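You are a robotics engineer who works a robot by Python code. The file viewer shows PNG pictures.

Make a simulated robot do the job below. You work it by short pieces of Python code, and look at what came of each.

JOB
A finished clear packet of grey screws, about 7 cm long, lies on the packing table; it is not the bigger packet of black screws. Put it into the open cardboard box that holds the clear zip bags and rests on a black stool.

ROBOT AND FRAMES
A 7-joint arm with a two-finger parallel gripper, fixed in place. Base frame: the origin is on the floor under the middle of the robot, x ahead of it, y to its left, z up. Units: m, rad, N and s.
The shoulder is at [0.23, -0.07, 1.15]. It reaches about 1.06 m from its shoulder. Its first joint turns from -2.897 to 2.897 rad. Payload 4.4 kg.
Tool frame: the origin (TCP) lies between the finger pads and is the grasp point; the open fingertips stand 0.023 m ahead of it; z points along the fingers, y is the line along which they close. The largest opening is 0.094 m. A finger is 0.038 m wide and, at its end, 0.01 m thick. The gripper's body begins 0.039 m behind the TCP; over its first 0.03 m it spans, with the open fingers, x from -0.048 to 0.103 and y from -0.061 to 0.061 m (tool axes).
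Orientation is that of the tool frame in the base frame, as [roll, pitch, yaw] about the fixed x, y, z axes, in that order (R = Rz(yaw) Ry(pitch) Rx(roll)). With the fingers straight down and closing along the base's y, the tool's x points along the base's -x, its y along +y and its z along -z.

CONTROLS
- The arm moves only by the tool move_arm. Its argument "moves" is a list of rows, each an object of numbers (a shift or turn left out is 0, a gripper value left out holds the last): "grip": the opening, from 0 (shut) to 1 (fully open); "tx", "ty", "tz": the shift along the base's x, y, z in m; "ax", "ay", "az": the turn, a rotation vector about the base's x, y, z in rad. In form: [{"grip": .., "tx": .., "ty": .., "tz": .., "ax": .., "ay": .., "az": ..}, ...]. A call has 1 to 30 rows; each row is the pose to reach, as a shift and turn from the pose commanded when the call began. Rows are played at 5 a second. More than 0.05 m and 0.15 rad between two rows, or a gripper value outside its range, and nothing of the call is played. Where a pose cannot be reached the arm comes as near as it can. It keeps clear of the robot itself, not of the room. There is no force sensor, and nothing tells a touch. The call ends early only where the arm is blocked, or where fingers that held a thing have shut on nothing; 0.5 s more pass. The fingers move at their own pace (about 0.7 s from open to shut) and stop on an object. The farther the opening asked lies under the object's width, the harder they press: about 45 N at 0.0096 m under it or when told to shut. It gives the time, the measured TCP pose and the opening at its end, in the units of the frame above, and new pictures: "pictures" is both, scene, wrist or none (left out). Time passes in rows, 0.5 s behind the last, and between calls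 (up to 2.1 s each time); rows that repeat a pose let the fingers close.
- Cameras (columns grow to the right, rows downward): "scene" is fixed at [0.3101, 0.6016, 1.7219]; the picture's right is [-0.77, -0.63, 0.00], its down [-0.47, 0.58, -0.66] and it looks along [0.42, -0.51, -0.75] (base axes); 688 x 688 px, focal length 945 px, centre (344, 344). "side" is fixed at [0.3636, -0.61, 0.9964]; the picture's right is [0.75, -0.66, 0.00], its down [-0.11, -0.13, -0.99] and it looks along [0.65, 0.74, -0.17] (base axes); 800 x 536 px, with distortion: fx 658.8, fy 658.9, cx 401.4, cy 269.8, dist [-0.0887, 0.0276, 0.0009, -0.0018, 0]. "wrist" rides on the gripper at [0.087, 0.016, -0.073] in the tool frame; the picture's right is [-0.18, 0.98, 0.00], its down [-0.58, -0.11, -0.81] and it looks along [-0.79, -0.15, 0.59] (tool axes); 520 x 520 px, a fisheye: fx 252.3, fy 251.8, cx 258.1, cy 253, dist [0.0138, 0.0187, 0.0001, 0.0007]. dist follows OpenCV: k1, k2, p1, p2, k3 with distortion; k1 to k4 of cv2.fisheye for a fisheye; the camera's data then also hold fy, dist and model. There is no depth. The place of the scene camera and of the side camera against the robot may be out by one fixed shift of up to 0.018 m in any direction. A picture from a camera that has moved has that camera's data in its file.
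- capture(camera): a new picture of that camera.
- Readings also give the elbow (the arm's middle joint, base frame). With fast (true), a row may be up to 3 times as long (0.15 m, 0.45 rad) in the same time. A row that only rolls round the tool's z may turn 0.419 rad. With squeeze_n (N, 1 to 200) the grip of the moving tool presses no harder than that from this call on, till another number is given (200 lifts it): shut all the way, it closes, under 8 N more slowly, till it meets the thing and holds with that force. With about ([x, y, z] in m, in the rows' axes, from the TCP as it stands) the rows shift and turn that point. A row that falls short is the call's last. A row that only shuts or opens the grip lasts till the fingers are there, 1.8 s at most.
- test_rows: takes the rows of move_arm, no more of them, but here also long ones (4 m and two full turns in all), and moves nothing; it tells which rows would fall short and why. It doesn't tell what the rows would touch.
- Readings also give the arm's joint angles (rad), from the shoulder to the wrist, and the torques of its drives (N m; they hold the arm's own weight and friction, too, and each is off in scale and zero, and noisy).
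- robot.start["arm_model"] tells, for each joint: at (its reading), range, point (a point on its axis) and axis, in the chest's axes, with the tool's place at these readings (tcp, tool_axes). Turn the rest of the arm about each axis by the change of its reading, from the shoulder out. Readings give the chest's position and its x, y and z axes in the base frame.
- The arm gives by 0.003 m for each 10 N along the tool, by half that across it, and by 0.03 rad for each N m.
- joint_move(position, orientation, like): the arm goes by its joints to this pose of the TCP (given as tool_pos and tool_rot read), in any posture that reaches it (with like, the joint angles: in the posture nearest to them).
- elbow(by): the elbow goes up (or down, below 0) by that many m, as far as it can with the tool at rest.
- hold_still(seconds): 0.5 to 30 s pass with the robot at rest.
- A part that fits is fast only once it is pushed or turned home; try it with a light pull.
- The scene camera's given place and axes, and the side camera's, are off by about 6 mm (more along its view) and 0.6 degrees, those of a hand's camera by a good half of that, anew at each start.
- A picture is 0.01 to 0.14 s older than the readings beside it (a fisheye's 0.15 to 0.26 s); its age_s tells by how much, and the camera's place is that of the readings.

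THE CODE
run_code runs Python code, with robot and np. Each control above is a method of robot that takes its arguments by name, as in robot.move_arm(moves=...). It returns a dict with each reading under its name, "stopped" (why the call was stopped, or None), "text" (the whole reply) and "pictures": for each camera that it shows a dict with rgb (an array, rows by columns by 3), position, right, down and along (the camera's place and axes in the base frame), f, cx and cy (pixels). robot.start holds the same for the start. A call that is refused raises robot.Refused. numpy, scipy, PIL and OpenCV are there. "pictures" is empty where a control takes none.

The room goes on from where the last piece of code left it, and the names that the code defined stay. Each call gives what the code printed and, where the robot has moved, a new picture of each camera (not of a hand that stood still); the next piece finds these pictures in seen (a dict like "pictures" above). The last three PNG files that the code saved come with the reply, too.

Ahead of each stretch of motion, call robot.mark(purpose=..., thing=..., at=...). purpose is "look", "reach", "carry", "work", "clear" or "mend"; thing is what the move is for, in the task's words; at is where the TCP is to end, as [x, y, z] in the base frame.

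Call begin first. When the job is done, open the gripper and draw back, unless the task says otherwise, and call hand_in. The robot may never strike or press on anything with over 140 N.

Request:
begin()

```text
The code runs in /workdir/runs/start0.
time_s: 0.0
tool_pos: [0.7075, -0.2831, 1.0453]
tool_rot: [3.14, 0.002, 3.141]
gripper_width: 0.0941
joint angles: [0.421, 0.489, 0.003, 2.058, -0.002, 0.593, -0.417]
joint torques: [2.87, -25.05, 3.55, -7.95, 0.21, -0.61, 0.26]
elbow: [0.4628, -0.1716, 1.5438]
chest position: [0.231, -0.0004, 1.1488]
chest axes: [[1.0, -0.0002, -0.0013], [0.0002, 1.0, 0.0006], [0.0013, -0.0006, 1.0]]
at 0 s; pictures: scene, wrist, side
```

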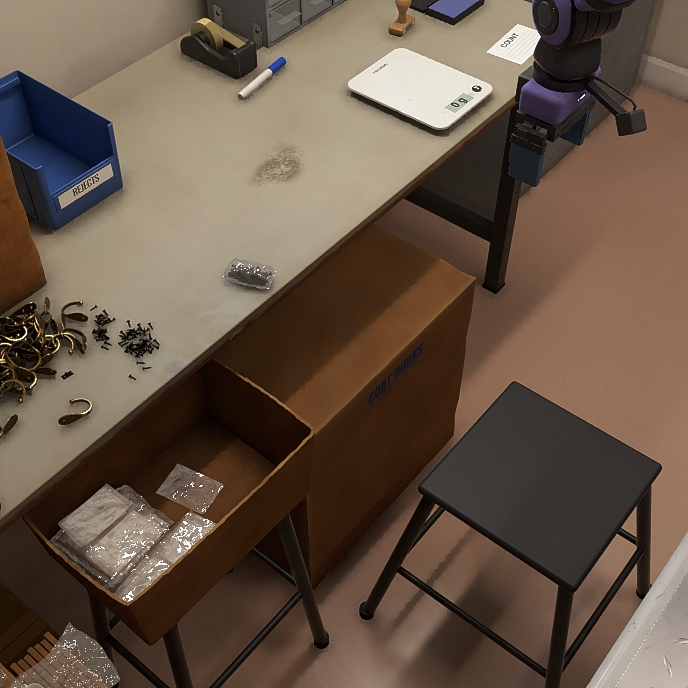

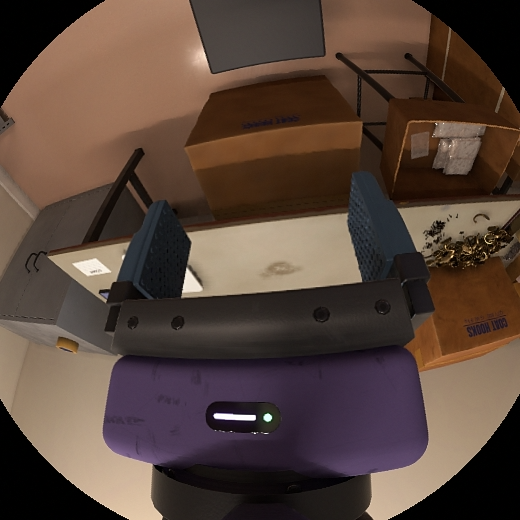

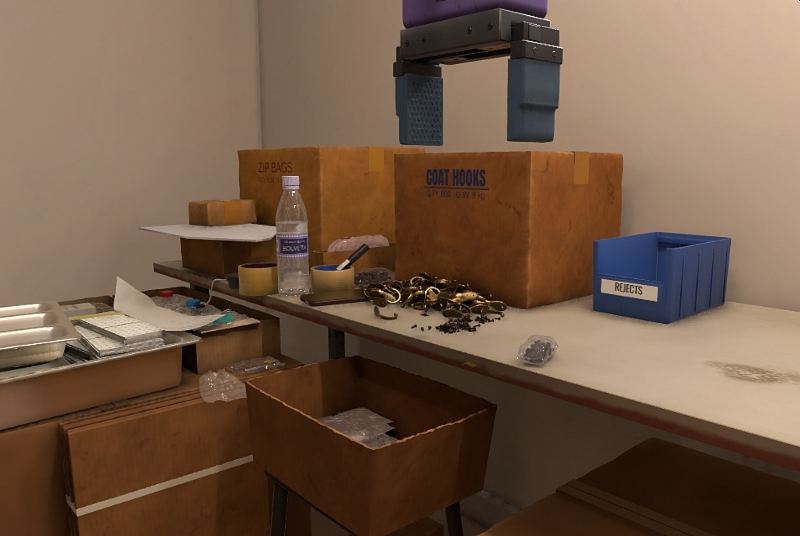

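```python
import cv2
from PIL import Image
S=robot.start
print(S.keys()); print(S['arm_model'])
P=S['pictures']
for k,v in P.items():
    print(k,{a:b for a,b in v.items() if a!='rgb'})
def crop(p,box,s,name):
    im=Image.fromarray(np.asarray(p['rgb']).astype(np.uint8)).crop(box)
    im=im.resize((im.width*s,im.height*s),Image.BICUBIC); im.save(name)
crop(P['scene'],(200,230,300,320),9,'a.png')
crop(P['side'],(490,310,590,390),9,'b.png')
crop(P['side'],(220,160,520,536),3,'c.png')
```

```text
dict_keys(['stopped', 'text', 'time_s', 'tool_pos', 'tool_rot', 'gripper_width', 'joint angles', 'joint torques', 'elbow', 'chest position', 'chest axes', 'pictures', 'arm_model'])
{'at': [0.42132, 0.48852, 0.00262, 2.05844, -0.00209, 0.59411, -0.41713], 'range': [[-2.86234, 2.86234], [-1.46608, 2.05949], [-2.56563, 2.56563], [0.03491, 2.56563], [-2.86234, 2.86234], [-2.00713, 2.00713], [-3.00197, 3.00197]], 'point': [[-0.0013, -0.0694, -0.1594], [-0.0015, -0.0693, 0.0006], [0.0582, -0.0961, 0.1243], [0.2315, -0.1736, 0.3932], [0.331, -0.2178, 0.3072], [0.4754, -0.2818, 0.0745], [0.4755, -0.2818, 0.0045]], 'axis': [[0.0013, -0.0006, -1.0], [0.4089, 0.9126, 0.0], [0.4271, -0.1914, 0.8837], [0.4068, 0.9135, 0.0012], [0.5133, -0.2275, -0.8275], [0.4053, 0.9142, 0.0001], [0.0018, -0.0007, -1.0]], 'slides': [False, False, False, False, False, False, False], 'tcp': [0.4757, -0.2819, -0.1025], 'tool_axes': [[-1.0, 0.0001, -0.0018], [0.0001, 1.0, -0.0007], [0.0018, -0.0007, -1.0]]}
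scene {'position': array([0.3101, 0.6016, 1.7219]), 'right': array([-0.7734, -0.6339,  0.    ]), 'down': array([-0.4736,  0.5778, -0.6647]), 'along': array([ 0.4213, -0.514 , -0.7471]), 'f': 945.1, 'cx': 344.0, 'cy': 344.0, 'age_s': 0.089}
wrist {'position': array([ 0.6202, -0.2684,  1.1175]), 'right': array([1.843e-01, 9.829e-01, 4.000e-04]), 'down': array([ 0.5831, -0.1097,  0.805 ]), 'along': array([ 0.7913, -0.1481, -0.5933]), 'f': 252.3, 'cx': 258.1, 'cy': 253.0, 'fy': 251.8, 'dist': array([0.0138, 0.0187, 0.0001, 0.0007]), 'model': 'fisheye', 'age_s': 0.242}
side {'position': array([ 0.3636, -0.61  ,  0.9964]), 'right': array([ 0.753, -0.658,  0.   ]), 'down': array([-0.1098, -0.1257, -0.986 ]), 'along': array([ 0.6488,  0.7424, -0.1669]), 'f': 658.8, 'cx': 401.4, 'cy': 269.8, 'fy': 658.9, 'dist': array([-0.0887,  0.0276,  0.0009, -0.0018,  0.    ]), 'model': 'radial', 'age_s': 0.095}
at 0 s; pictures: a.png, b.png, c.png
```

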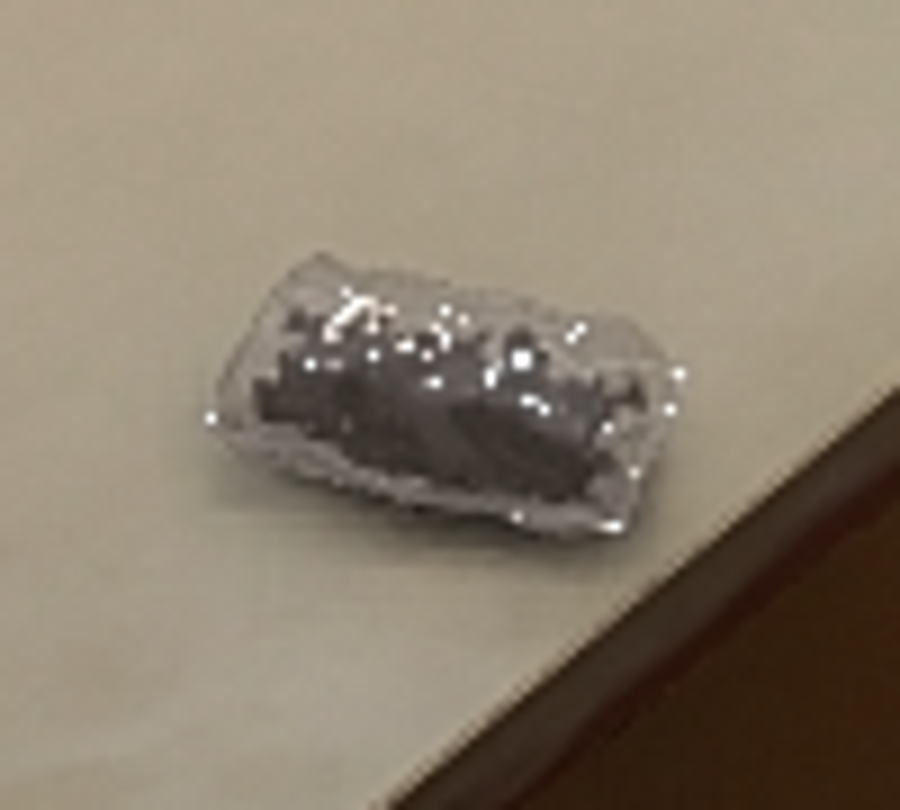

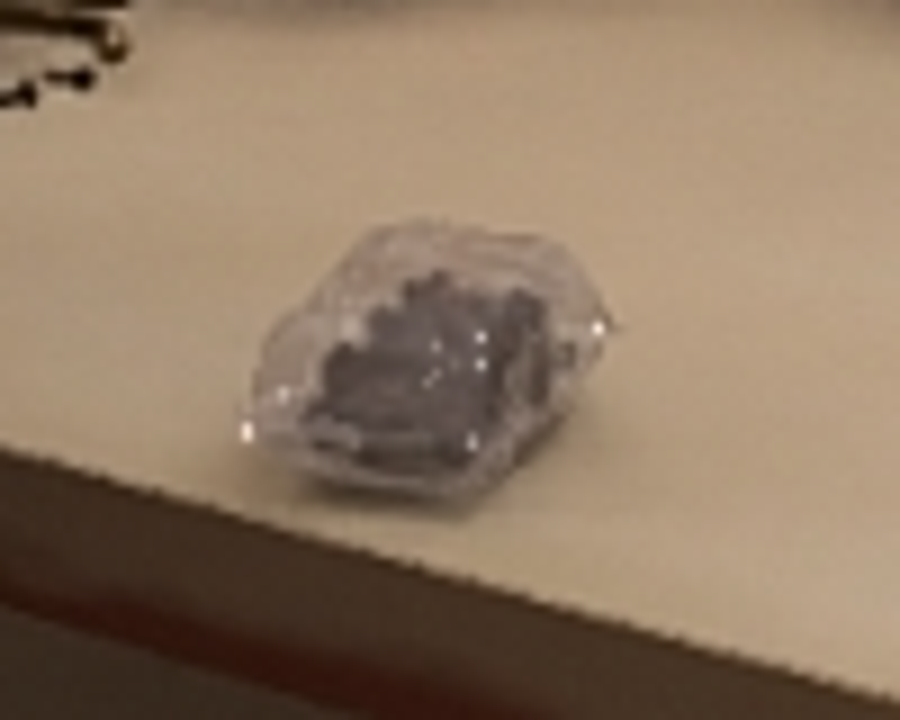

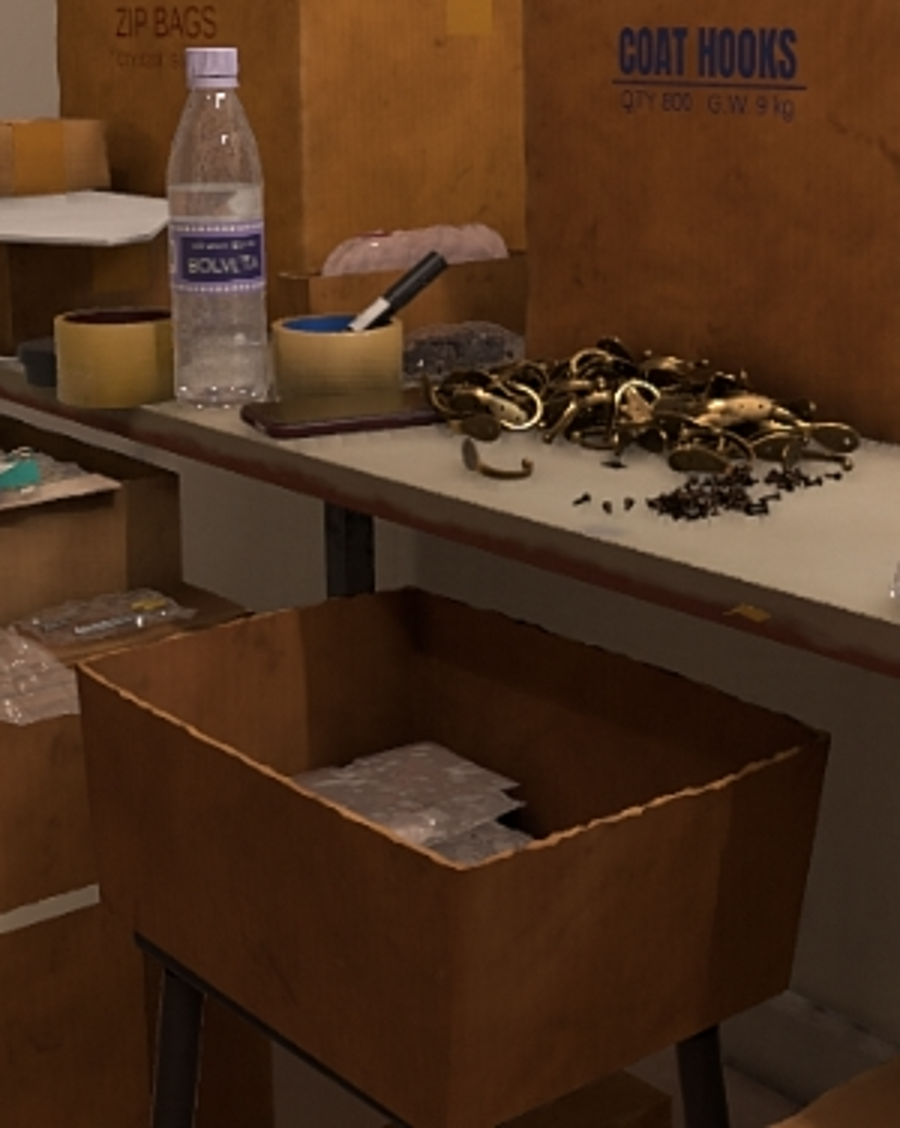

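```python
def ray(p,uv):
    K=np.array([[p['f'],0,p['cx']],[0,p.get('fy',p['f']),p['cy']],[0,0,1.]])
    pt=np.array([[uv]],float)
    if p.get('model')=='fisheye':
        x=(uv[0]-K[0,2])/K[0,0]; y=(uv[1]-K[1,2])/K[1,1]; rd=np.hypot(x,y); th=rd; k=p['dist']
        for _ in range(30): th=rd/(1+k[0]*th**2+k[1]*th**4+k[2]*th**6+k[3]*th**8)
        v=np.array([np.sin(th)*x/rd,np.sin(th)*y/rd,np.cos(th)])
    else:
        n=cv2.undistortPoints(pt,K,np.array(p.get('dist',np.zeros(5))))[0,0]; v=np.array([n[0],n[1],1])
    d=v[0]*np.array(p['right'])+v[1]*np.array(p['down'])+v[2]*np.array(p['along'])
    return np.array(p['position']),d/np.linalg.norm(d)
def proj(p,X):
    X=np.array(X,float)-p['position']; v=np.array([X@p['right'],X@p['down'],X@p['along']])
    K=np.array([[p['f'],0,p['cx']],[0,p.get('fy',p['f']),p['cy']],[0,0,1.]])
    if p.get('model')=='fisheye':
        r=np.hypot(v[0],v[1]); th=np.arctan2(r,v[2]); k=p['dist']
        rd=th*(1+k[0]*th**2+k[1]*th**4+k[2]*th**6+k[3]*th**8)
        return np.array([K[0,0]*rd*v[0]/r+K[0,2],K[1,1]*rd*v[1]/r+K[1,2]])
    return cv2.projectPoints(v[None,None],np.zeros(3),np.zeros(3),K,np.array(p.get('dist',np.zeros(5))))[0][0,0]
def tri(*rs):
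    A=np.zeros((3,3));b=np.zeros(3)
    for o,d in rs:
        M=np.eye(3)-np.outer(d,d);A+=M;b+=M@o
    X=np.linalg.solve(A,b)
    return X.round(4),[round(float(np.linalg.norm(np.cross(X-o,d))),4) for o,d in rs]
def onz(p,uv,z):
    o,d=ray(p,uv); return (o+d*(z-o[2])/d[2]).round(4)
sc,sd,wr=P['scene'],P['side'],P['wrist']
print('packet',tri(ray(sc,(249.5,274.5)),ray(sd,(537.5,350.5))))
print('rim near',tri(ray(sc,(313,432)),ray(sd,(373.5,449))))
print('rim left',tri(ray(sc,(128,605)),ray(sd,(246,381.5))))
print('rim r',tri(ray(sc,(213,359)),ray(sd,(496,405))))
print('rim far',tri(ray(sc,(25,519)),ray(sd,(356,356))))
print('stain',tri(ray(sc,(279,164)),ray(sd,(755,373)),ray(wr,(281,268))))
print('rej corner',tri(ray(sc,(122,187)),ray(sd,(669,324))))
print('rej corner2',tri(ray(sc,(54,231)),ray(sd,(593,310))))
print('screw',tri(ray(sc,(132,377)),ray(sd,(414,326.5))))
crop(sc,(0,330,340,670),3,'a.png')
crop(wr,(340,60,520,300),5,'b.png')
crop(sc,(480,0,688,220),4,'c.png')
```

```text
packet (array([ 1.0593, -0.0908,  0.7424]), [0.0008, 0.0008])
rim near (array([0.8549, 0.0076, 0.6296]), [0.0011, 0.0011])
rim left (array([0.86  , 0.3551, 0.6276]), [0.0004, 0.0004])
rim r (array([ 1.0695, -0.0049,  0.6319]), [0.009, 0.009])
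rim far (array([1.0768, 0.3515, 0.6215]), [0.0129, 0.0129])
stain (array([ 1.2084, -0.3184,  0.7355]), [0.0025, 0.003, 0.0047])
rej corner (array([ 1.3752, -0.1192,  0.7294]), [0.002, 0.002])
rej corner2 (array([1.3734, 0.0239, 0.7299]), [0.0004, 0.0004])
screw (array([1.0541, 0.1492, 0.7306]), [0.0001, 0.0001])
at 0 s; pictures: a.png, b.png, c.png
```

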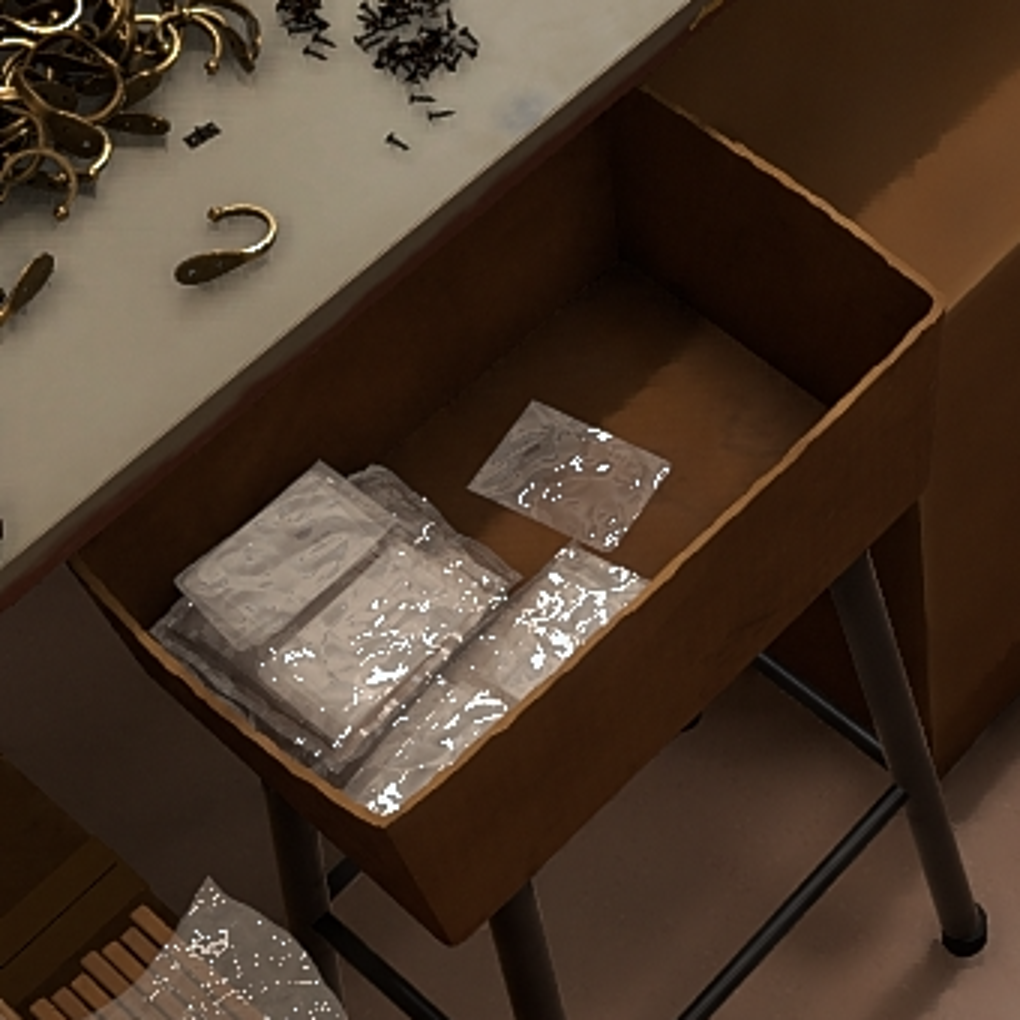

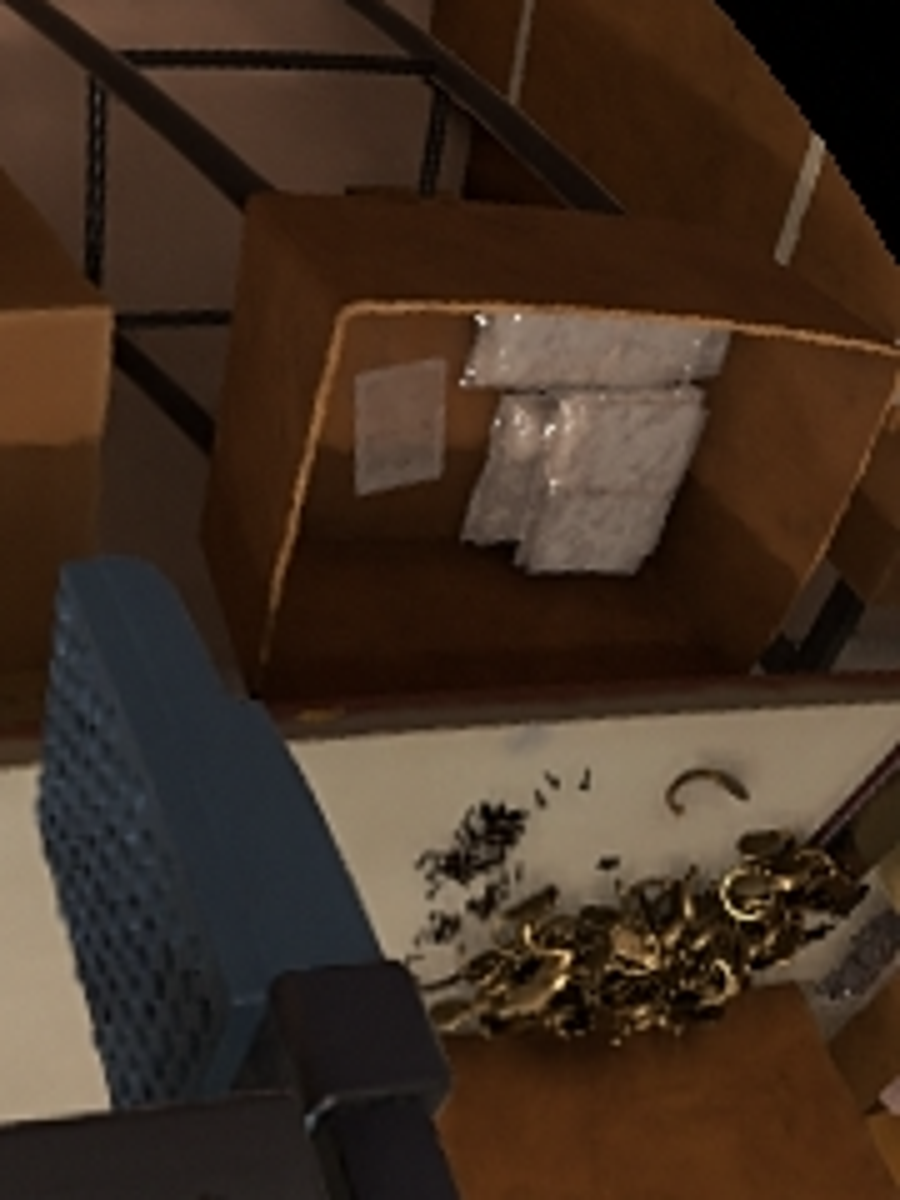

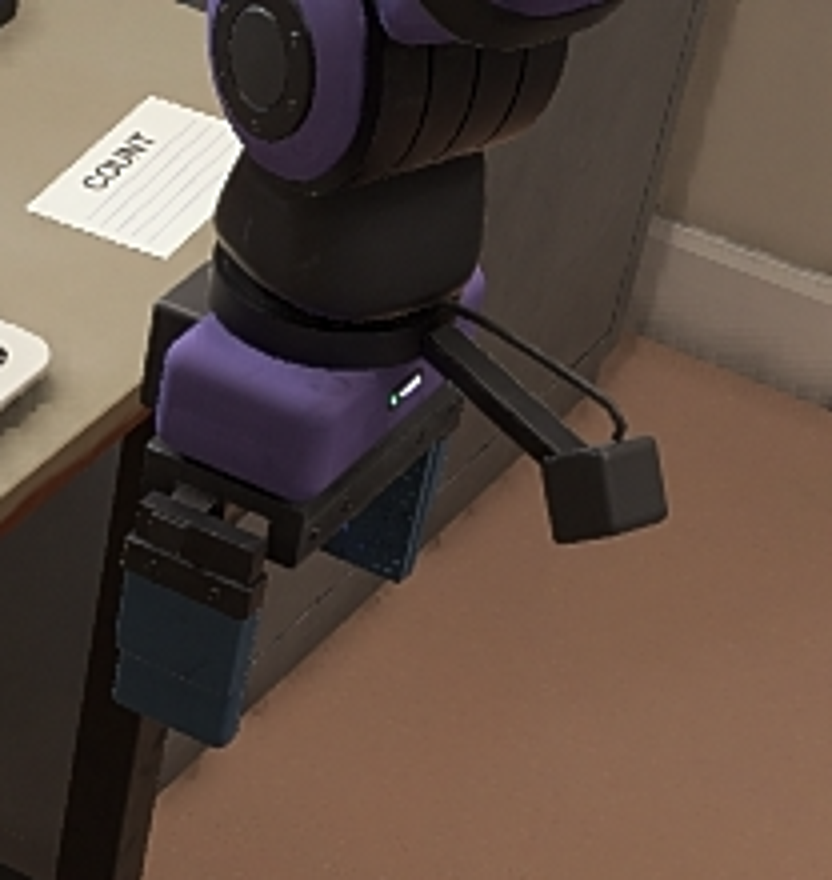

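```python
from scipy.spatial.transform import Rotation as Rot
from PIL import ImageDraw
def over(p,box,s,pts,name,gamma=1):
    a=np.asarray(p['rgb']).astype(float)/255
    im=Image.fromarray((255*a**gamma).astype(np.uint8)).crop(box)
    im=im.resize((im.width*s,im.height*s),Image.BICUBIC); d=ImageDraw.Draw(im)
    for X in pts:
        u=(proj(p,X)+0.5-np.array(box[:2]))*s
        d.ellipse([u[0]-3,u[1]-3,u[0]+3,u[1]+3],fill=(255,0,0))
    im.save(name)
def tips(r):
    R=Rot.from_euler('xyz',r['tool_rot']).as_matrix(); t=np.array(r['tool_pos']); w=r['gripper_width']/2
    return [t+R@np.array([x,s*y,0.023]) for s in(-1,1) for y in (w,w+.01) for x in(-.019,.019)]
over(sc,(495,90,605,200),8,tips(S),'a.png',.7)
over(sd,(380,40,580,160),5,tips(S),'b.png',.7)
over(wr,(100,150,440,330),3,tips(S),'c.png',.7)
```

```text
at 0 s; pictures: a.png, b.png, c.png
```

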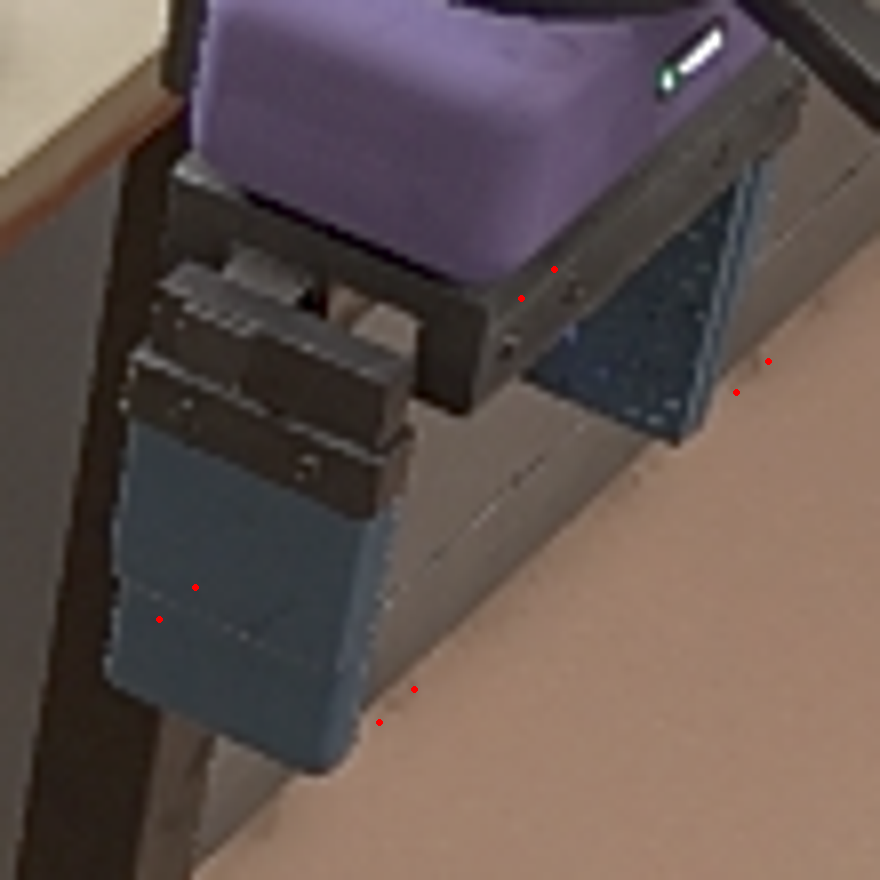

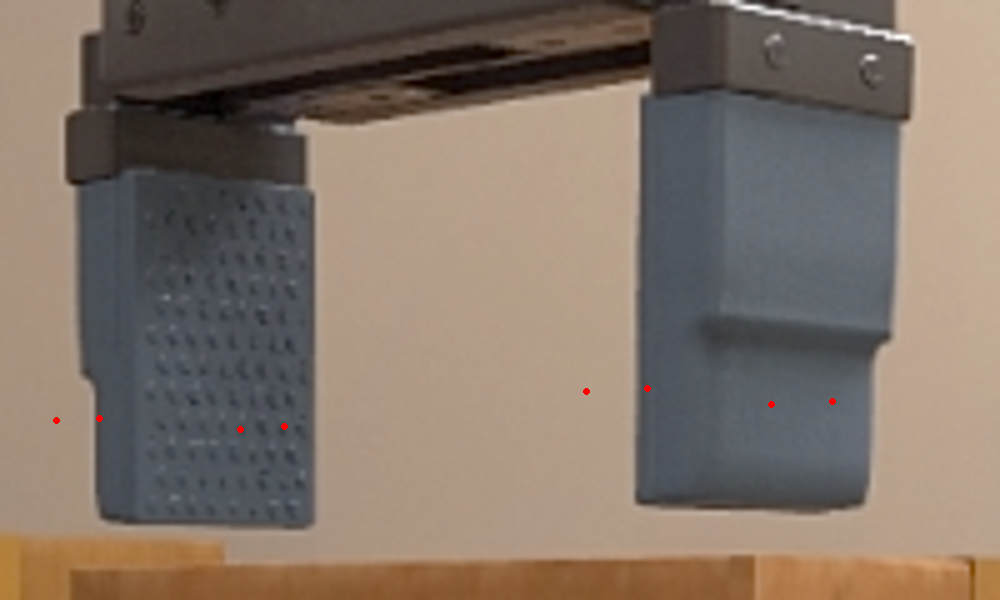

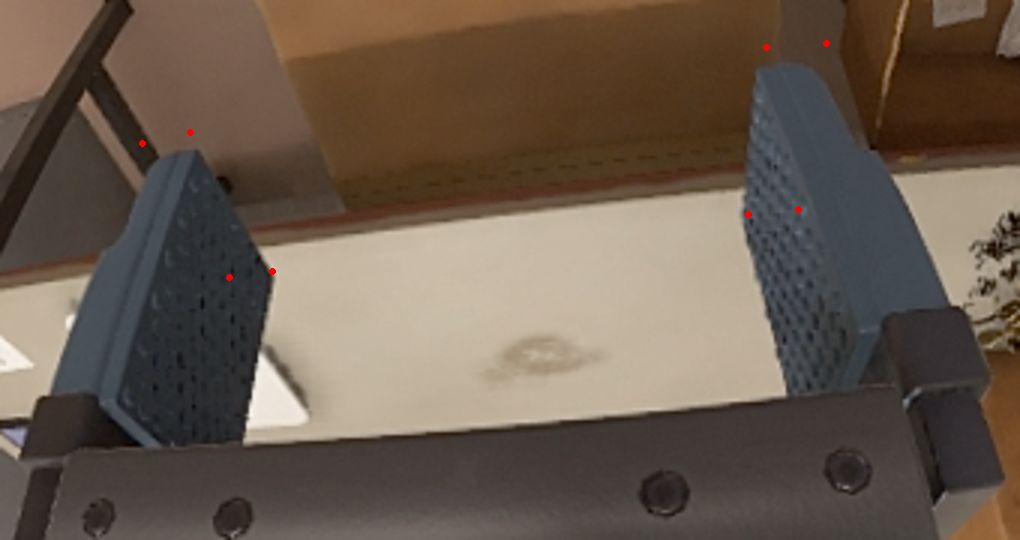

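```python
from scipy.optimize import least_squares
t0=np.array(S['tool_pos'])
def un(box,s,u): return np.array(box[:2])+np.array(u)/s-0.5
fx=.0178
def T(x,y): return t0+np.array([x,y,-0.0225])
known=[('scene',T(-fx,.057),un((495,90),8,(320,775))),('scene',T(fx,.057),un((495,90),8,(108,680))),('scene',T(-fx,-.047),un((495,90),8,(682,445))),
('side',T(-fx,.057),un((380,40),5,(98,521))),('side',T(-fx,.047),un((380,40),5,(138,522))),('side',T(fx,.047),un((380,40),5,(314,527))),
('side',T(-fx,-.047),un((380,40),5,(637,503))),('side',T(fx,-.057),un((380,40),5,(869,508)))]
W=lambda u:un((340,60),5,u)
feats={'rimnear':{'scene':(313,432),'side':(373.5,449),'w0':W((345,305))},
'rimleft':{'scene':(128,605),'side':(246,381.5)},
'screw':{'scene':(132,377),'side':(414,326.5),'w0':W((586,780))},
'screw2':{'scene':un((0,330),3,(440,115)),'side':un((220,160),3,(608,505)),'w0':W((552,783))},
'screw3':{'scene':un((0,330),3,(420,98)),'side':un((220,160),3,(629,503)),'w0':W((540,798))},
'hook':{'scene':un((0,330),3,(213,213)),'side':un((220,160),3,(527,463)),'w0':W((677,808))},
'rej1':{'scene':(122,187),'side':(669,324)},'rej2':{'scene':(54,231),'side':(593,310)},
'stain':{'scene':(279,164),'side':(755,373),'w0':(281,268)},
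'packet':{'scene':(249.5,274.5),'side':(537.5,350.5)}}
cams={'scene':sc,'side':sd,'w0':wr}
def adj(p,dt,dr):
    q=dict(p); B=np.array([p['right'],p['down'],p['along']]).T; B2=B@Rot.from_rotvec(dr).as_matrix()
    q['position']=np.array(p['position'])+dt; q['right'],q['down'],q['along']=B2.T; return q
def mk(x):
    o={}
    for k,p in cams.items():
        if k=='scene': o[k]=adj(p,x[0:3]+x[3:6],x[6:9])
        elif k=='side': o[k]=adj(p,x[0:3]+x[9:12],x[12:15])
        else: o[k]=adj(p,np.array([p['right'],p['down'],p['along']]).T@x[15:18],x[18:21])
    return o
def fit():
    names=list(feats)
    X0=np.concatenate([tri(*[ray(cams[c],u) for c,u in feats[n].items()])[0] for n in names])
    sig=np.array([.01]*3+[.004]*3+[.007]*3+[.004]*3+[.007]*3+[.002]*3+[.004]*3)
    def res(x):
        C=mk(x); r=[x[:21]/sig]
        for c,X,u in known: r.append((proj(C[c],X)-u)/1.0)
        for i,n in enumerate(names):
            for c,u in feats[n].items(): r.append((proj(C[c],x[21+3*i:24+3*i])-np.array(u))/(3 if n in('stain',) else 1.))
        return np.concatenate(r)
    s=least_squares(res,np.concatenate([np.zeros(21),X0]),x_scale=.01)
    print(s.cost,s.x[:21].round(4))
    for i,n in enumerate(names): print(n,s.x[21+3*i:24+3*i].round(4))
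    return mk(s.x)
C=fit()
```

```text
7.3336423945319344 [-0.0035  0.002   0.0102 -0.0002 -0.0023 -0.0013  0.0031  0.002   0.0028
 -0.0003  0.0026  0.0029  0.0045  0.0001  0.0044  0.0005 -0.0001 -0.0006
  0.0003  0.0015  0.0001]
rimnear [0.8469 0.0078 0.65  ]
rimleft [0.8522 0.353  0.6497]
screw [1.0446 0.1482 0.751 ]
screw2 [1.041  0.1254 0.7531]
screw3 [1.0553 0.1243 0.7522]
hook [1.0749 0.228  0.753 ]
rej1 [ 1.3624 -0.1192  0.749 ]
rej2 [1.3608 0.0228 0.75  ]
stain [ 1.1959 -0.3182  0.752 ]
packet [ 1.0495 -0.0905  0.7614]
at 0 s; pictures: none, as the robot has not moved
```

```python
c_,s_,w_=C['scene'],C['side'],C['w0']
for u in [(210,420),(320,255),(682,372),(625,530),(400,495),(480,290),(630,315)]:
    print(u,onz(c_,un((200,230),9,u),.760),onz(c_,un((200,230),9,u),.77))
for u in [(246,432),(460,500),(612,325),(420,220),(540,235),(290,470)]:
    print('side',u,[onz(s_,un((490,310),9,u),z) for z in(.752,.76,.775)])
print('edge',[onz(c_,u,.75) for u in [un((200,230),9,(900,385)),un((200,230),9,(385,805)),(0,519),(510,101)]])
print('edge side',[onz(s_,un((490,310),9,u),.75) for u in [(0,445),(900,700)]])
print('box bottom left',tri(ray(c_,un((0,330),3,(450,945))),ray(s_,un((220,160),3,(105,910)))))
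for a,b in [((535,402),(358,494)),((468,487),(443,477)),((612,550),(445,360)),((672,462),(356,374))]:
    print('flat bag',tri(ray(c_,un((0,330),3,a)),ray(w_,W(b))))
print('floor corner',[onz(c_,un((0,330),3,(620,262)),z) for z in(.48,.5,.52)])
print('rim r',onz(s_,(496,405),.65),onz(s_,(356,356),.65),onz(c_,(213,359),.65))
print('stack',tri(ray(c_,un((0,330),3,(320,461))),ray(s_,un((220,160),3,(522,785)))))
print('long bag',tri(ray(c_,un((0,330),3,(572,543))),ray(w_,W((463,384)))))
# top-down rectified
def rect(p,z,x0,x1,y0,y1,res,name):
    xs=np.arange(x1,x0,-res); ys=np.arange(y1,y0,-res)
    X,Y=np.meshgrid(xs,ys,indexing='ij'); Q=np.stack([X,Y,np.full_like(X,z)],-1)-p['position']
    v=np.stack([Q@p['right'],Q@p['down'],Q@p['along']],-1)
    if p.get('model')=='fisheye':
        r=np.hypot(v[...,0],v[...,1]); th=np.arctan2(r,v[...,2]); k=p['dist']; rd=th*(1+k[0]*th**2+k[1]*th**4+k[2]*th**6+k[3]*th**8)
        u=p['f']*rd*v[...,0]/r+p['cx']; w=p['fy']*rd*v[...,1]/r+p['cy']
    else:
        u=p['f']*v[...,0]/v[...,2]+p['cx']; w=p['f']*v[...,1]/v[...,2]+p['cy']
    Image.fromarray(cv2.remap(np.asarray(p['rgb']).astype(np.uint8),u.astype('f4'),w.astype('f4'),cv2.INTER_CUBIC)).save(name)
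rect(c_,.762,.99,1.11,-.15,-.03,.0002,'a.png')
```

```text
(210, 420) [ 1.0785 -0.0639  0.76  ] [ 1.0705 -0.057   0.77  ]
(320, 255) [ 1.0918 -0.104   0.76  ] [ 1.0837 -0.0967  0.77  ]
(682, 372) [ 1.0261 -0.1211  0.76  ] [ 1.0187 -0.1137  0.77  ]
(625, 530) [ 1.0086 -0.0878  0.76  ] [ 1.0014 -0.0807  0.77  ]
(400, 495) [ 1.0424 -0.0707  0.76  ] [ 1.0348 -0.0638  0.77  ]
(480, 290) [ 1.0653 -0.1146  0.76  ] [ 1.0575 -0.1072  0.77  ]
(630, 315) [ 1.0419 -0.1258  0.76  ] [ 1.0343 -0.1183  0.77  ]
side (246, 432) [array([ 1.0291, -0.0723,  0.752 ]), array([ 1.0083, -0.0889,  0.76  ]), array([ 0.9693, -0.1199,  0.775 ])]
side (460, 500) [array([ 1.0256, -0.1142,  0.752 ]), array([ 1.0049, -0.1294,  0.76  ]), array([ 0.9661, -0.158 ,  0.775 ])]
side (612, 325) [array([ 1.1165, -0.0752,  0.752 ]), array([ 1.093 , -0.0916,  0.76  ]), array([ 1.0489, -0.1225,  0.775 ])]
side (420, 220) [array([ 1.146, -0.015,  0.752]), array([ 1.1216, -0.0334,  0.76  ]), array([ 1.0758, -0.0678,  0.775 ])]
side (540, 235) [array([ 1.1529, -0.0346,  0.752 ]), array([ 1.1282, -0.0524,  0.76  ]), array([ 1.082 , -0.0856,  0.775 ])]
side (290, 470) [array([ 1.0191, -0.0886,  0.752 ]), array([ 0.9986, -0.1047,  0.76  ]), array([ 0.9602, -0.1348,  0.775 ])]
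edge [array([ 1.0034, -0.1491,  0.75  ]), array([ 1.0038, -0.0251,  0.75  ]), array([1.0027, 0.3977, 0.75  ]), array([ 1.0005, -0.7266,  0.75  ])]
edge side [array([ 1.0024, -0.0476,  0.75  ]), array([ 1.0034, -0.2016,  0.75  ])]
box bottom left (array([0.8562, 0.3418, 0.508 ]), [0.0013, 0.0013])
flat bag (array([1.0329, 0.1158, 0.522 ]), [0.0004, 0.0004])
flat bag (array([1.0216, 0.1733, 0.5224]), [0.0004, 0.0004])
flat bag (array([0.9407, 0.1535, 0.5221]), [0.0012, 0.0012])
flat bag (array([0.9523, 0.0976, 0.5212]), [0.0005, 0.0005])
floor corner [array([1.0888, 0.0037, 0.48  ]), array([1.0762, 0.0133, 0.5   ]), array([1.0637, 0.0228, 0.52  ])]
rim r [1.0808 0.0056 0.65  ] [1.0791 0.3479 0.65  ] [ 1.0521e+00 -1.0000e-04  6.5000e-01]
stack (array([1.0643, 0.223 , 0.5628]), [0.0001, 0.0001])
long bag (array([0.9541, 0.1656, 0.5284]), [0.0001, 0.0001])
at 0 s; pictures: a.png
```

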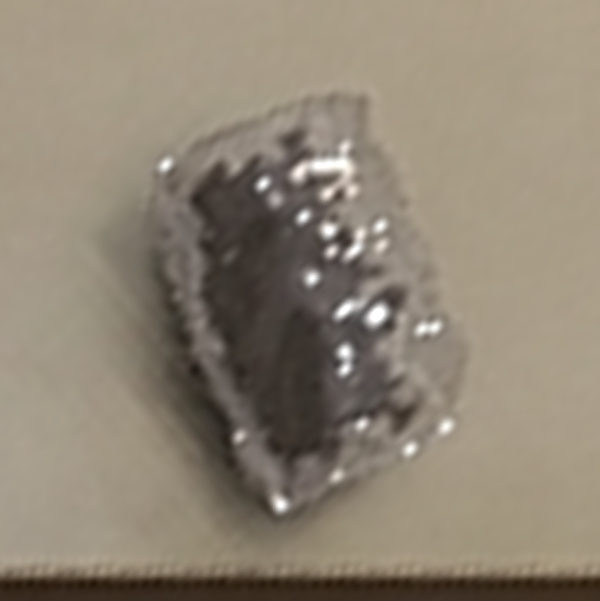

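```python
R0=Rot.from_matrix(np.diag([-1.,1,-1]))
def ori(yaw,lean=0): return Rot.from_euler('y',-lean,degrees=True)*Rot.from_euler('z',yaw,degrees=True)*R0
cur={'p':np.array(S['tool_pos']),'R':Rot.from_euler('xyz',S['tool_rot']),'g':1.0}
def row(p,R,g):
    d=np.array(p)-cur['p']; a=(R*cur['R'].inv()).as_rotvec()
    return dict(grip=float(g),tx=float(d[0]),ty=float(d[1]),tz=float(d[2]),ax=float(a[0]),ay=float(a[1]),az=float(a[2]))
r=robot.test_rows(moves=[row([1.049,-.091,.84],ori(18),.8),row([1.049,-.091,.776],ori(18),.8),row([1.03,-.08,.84],ori(18),.8),row([.925,.08,.82],ori(-80),.8),row([.925,.08,.7],ori(-80),.8),row([.935,.085,.548],ori(-80,6),.8)])
print(r['text'])
```

```text
every row is in reach
at 0 s; pictures: scene, wrist, side
```

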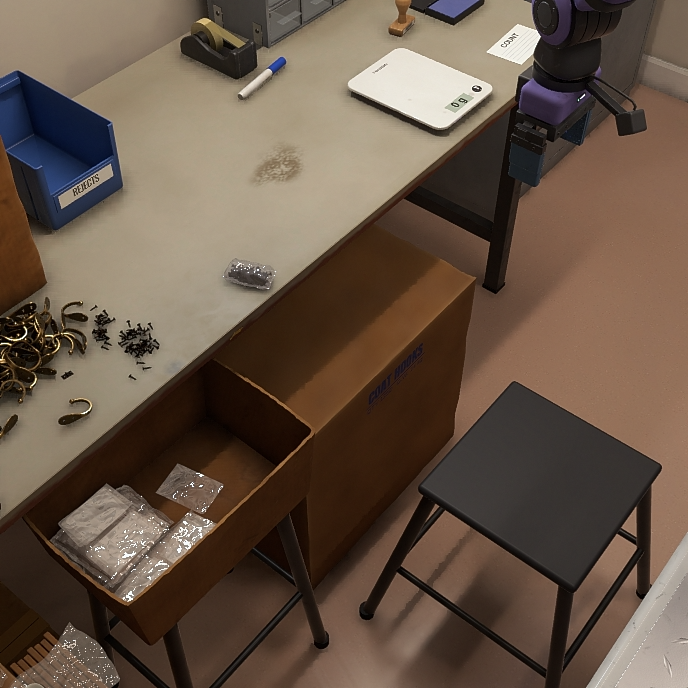

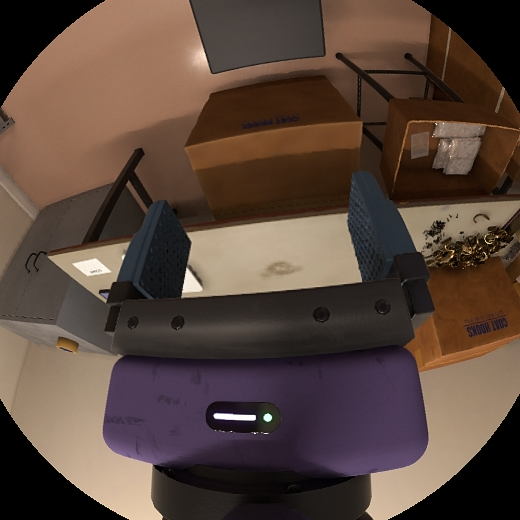

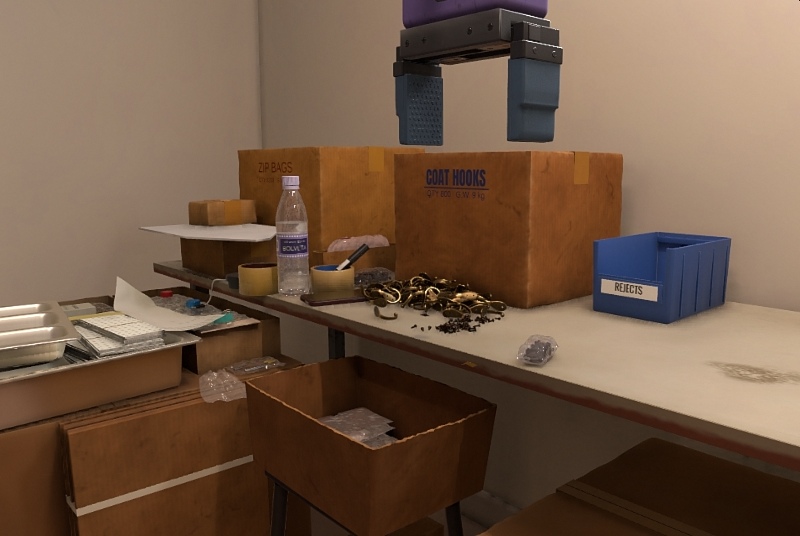

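```python
from math import comb
def bez(pts,s):
    n=len(pts)-1; return sum(comb(n,i)*s**i*(1-s)**(n-i)*np.array(p,float) for i,p in enumerate(pts))
def ease(t): 
    t=min(max(t,0),1); return t*t*(3-2*t)
def plan(ctrl,R,g,n):
    pts=[cur['p']]+ctrl; ss=np.linspace(0,1,400); Q=np.array([bez(pts,s) for s in ss])
    L=np.r_[0,np.cumsum(np.linalg.norm(np.diff(Q,axis=0),axis=1))]
    a=(R*cur['R'].inv()).as_rotvec(); out=[]
    for i in range(1,n+1):
        e=ease(i/n); s=np.interp(e*L[-1],L,ss)
        out.append((bez(pts,s),Rot.from_rotvec(a*e)*cur['R'],cur['g']+(g-cur['g'])*e))
    return out
def play(path,**kw):
    r=robot.move_arm(moves=[row(*w) for w in path],**kw)
    cur['p'],cur['R'],cur['g']=path[-1]; cur['p']=np.array(cur['p'])
    print(r['text']); return r
pre=[1.049,-.091,.83]
robot.mark(purpose='reach',thing='clear packet of grey screws',at=pre)
r1=play(plan([[1.03,-.10,.95],pre],ori(18),.8,16))
```

```text
time_s: 4.3
tool_pos: [1.0497, -0.091, 0.8307]
tool_rot: [3.141, 0.0, -2.83]
gripper_width: 0.0751
joint angles: [0.051, 1.319, 0.061, 0.899, -0.077, 0.925, -0.302]
joint torques: [2.76, -42.89, 4.72, -10.81, 0.25, -0.55, 0.26]
elbow: [0.6941, -0.0905, 1.2251]
joints allow a turn about the tool's z of: [3.665, -2.967]
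chest position: [0.2315, -0.0, 1.1487]
chest axes: [[1.0, 0.0, -0.0017], [0.0, 1.0, 0.0003], [0.0017, -0.0003, 1.0]]
at 4 s; pictures: scene, wrist, side
```

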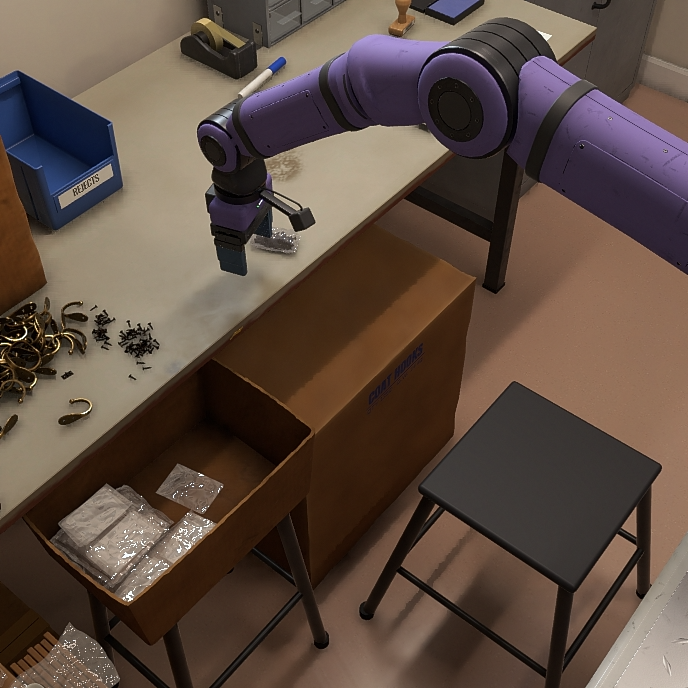

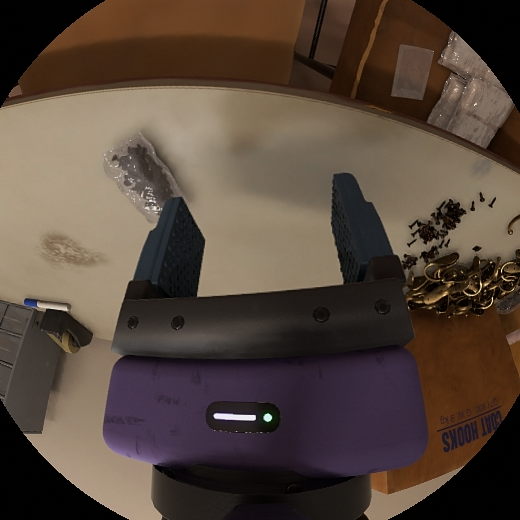

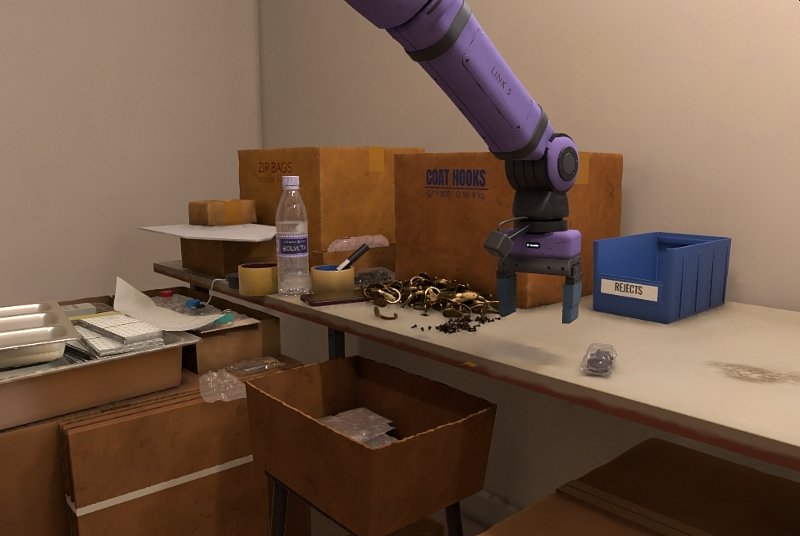

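```python
A=dict(seen)
B={k:robot.capture(camera=k)['pictures'][k] for k in('scene','side','wrist')}
def withimg(c,p): q=dict(c); q['rgb']=p['rgb']; return q
def cr(p,box,s):
    im=Image.fromarray(np.asarray(p['rgb']).astype(np.uint8)).crop(box); return np.array(im.resize((im.width*s,im.height*s),Image.BICUBIC))
Image.fromarray(np.hstack([cr(A['wrist'],(90,115,210,240),6),cr(B['wrist'],(90,115,210,240),6)])).save('a.png')
over(withimg(c_,B['scene']),(200,190,320,290),8,tips(r1),'b.png',.8)
over(withimg(s_,B['side']),(485,280,635,390),7,tips(r1),'c.png',.8)
```

```text
at 4 s; pictures: a.png, b.png, c.png
```

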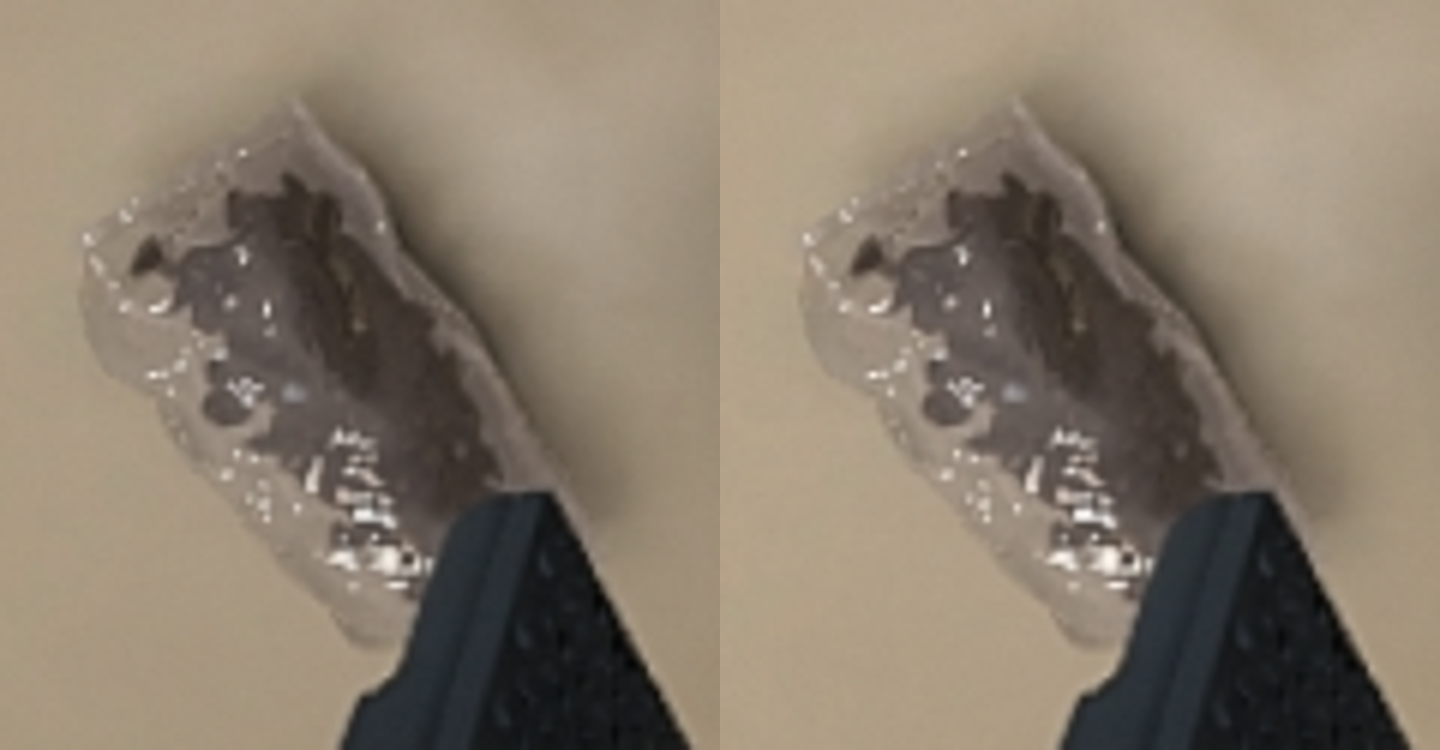

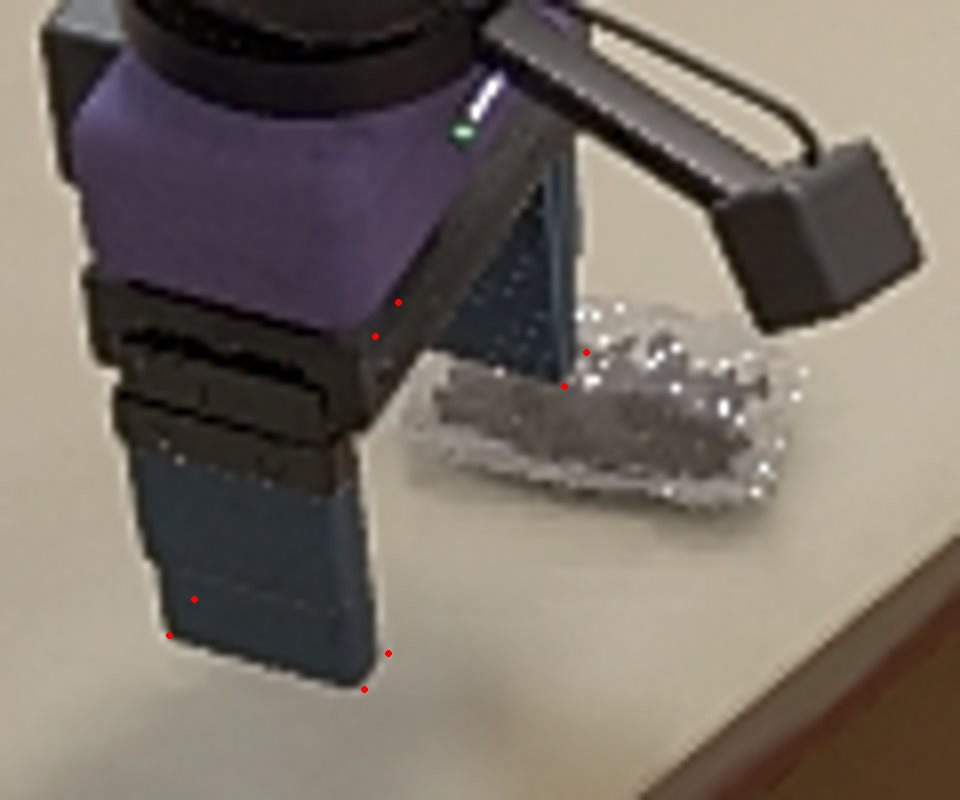

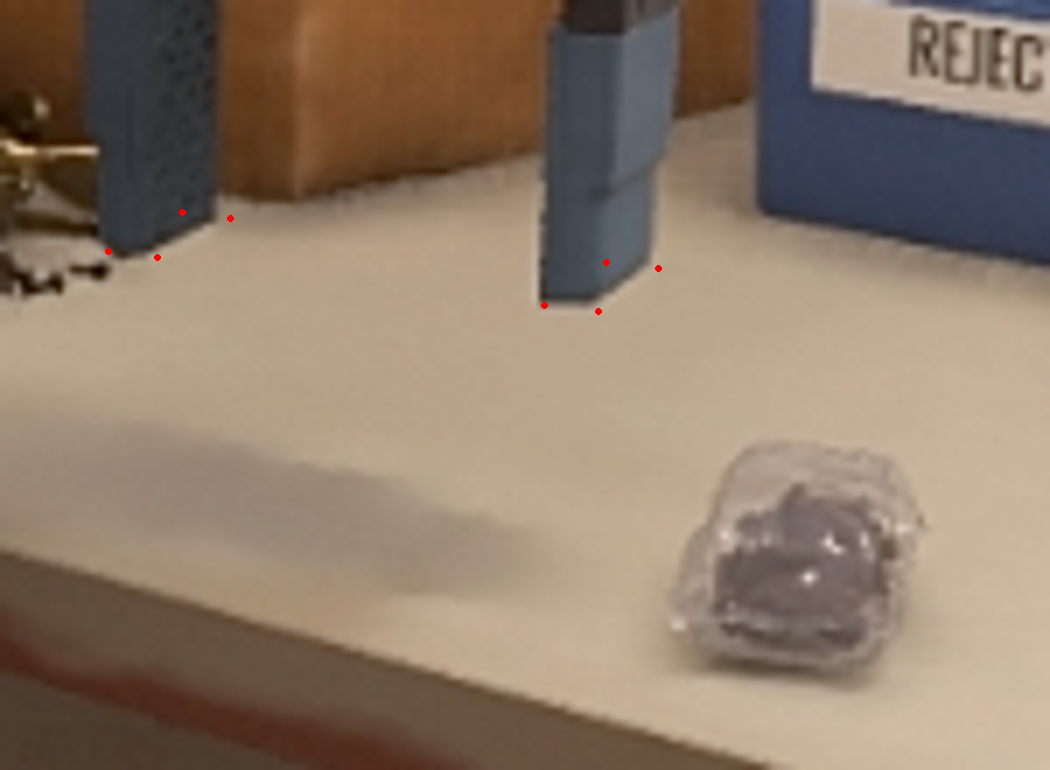

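```python
cams['w1']=B['wrist']
U1=lambda u:un((200,190),8,u); U2=lambda u:un((485,280),7,u); U3=lambda u:un((90,115),6,u)
R1=Rot.from_euler('xyz',r1['tool_rot']).as_matrix(); t1=np.array(r1['tool_pos']); h=.0751/2
T1=lambda x,y:t1+R1@np.array([x,y,.0225])
known+= [('scene',T1(fx,h+.01),U1((355,688))),('scene',T1(-fx,h+.01),U1((168,636))),('scene',T1(fx,-h),U1((558,384))),
 ('side',T1(fx,-h),U2((541,302))),('side',T1(-fx,-h-.01),U2((652,262))),('side',T1(-fx,h),U2((219,218))),('side',T1(fx,h+.01),U2((103,252)))]
feats['screw']['w1']=(493,203); feats['screw2']['w1']=(481.5,198); feats['screw3']['w1']=(472.5,207)
feats['pA']={'scene':U1((765,503)),'side':U2((672,620)),'w1':U3((297,100))}
feats['pB']={'scene':U1((803,370)),'side':U2((850,665)),'w1':U3((83,235))}
feats['pD']={'side':U2((924,520)),'w1':U3((360,645))}
for n,a,b,c in [('f1',(535,402),(358,494),(391.5,95.5)),('f2',(468,487),(443,477),(423,99)),('f3',(612,550),(445,360),(433.5,50)),('f4',(672,462),(356,374),(400,44.5))]:
    feats[n]={'scene':un((0,330),3,a),'w0':W(b),'w1':c}
C=fit(); c_,s_=C['scene'],C['side']
rect(withimg(c_,B['scene']),.762,1.0,1.12,-.23,-.11,.0002,'a.png')
rect(C['w1'],.762,1.0,1.12,-.23,-.11,.0002,'b.png')
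print(tri(ray(c_,U1((600,400))),ray(s_,U2((800,560))),ray(C['w1'],U3((320,385)))))
```

```text
26.48665956896114 [-0.0038  0.0008  0.0107  0.0004 -0.0031 -0.0003  0.0014  0.0009  0.0049
 -0.001   0.0033  0.002   0.0052  0.0014  0.0017 -0.0012 -0.0048 -0.0006
 -0.0028  0.002   0.0052]
rimnear [0.8477 0.0075 0.6492]
rimleft [0.8538 0.353  0.6488]
screw [1.0447 0.1483 0.7521]
screw2 [1.0427 0.1251 0.7528]
screw3 [1.0565 0.124  0.7522]
hook [1.0761 0.2277 0.7528]
rej1 [ 1.3633 -0.12    0.7495]
rej2 [1.3619 0.0221 0.7505]
stain [ 1.1963 -0.3192  0.7522]
packet [ 1.0504 -0.091   0.7614]
pA [ 1.0308 -0.1701  0.7593]
pB [ 1.047  -0.2005  0.7585]
pD [ 1.1104 -0.1747  0.7643]
f1 [1.0344 0.1161 0.5214]
f2 [1.022  0.1735 0.5225]
f3 [0.9411 0.1539 0.5217]
f4 [0.9541 0.0981 0.5208]
(array([ 1.0703, -0.1717,  0.7621]), [0.0022, 0.0015, 0.0027])
at 4 s; pictures: a.png, b.png
```

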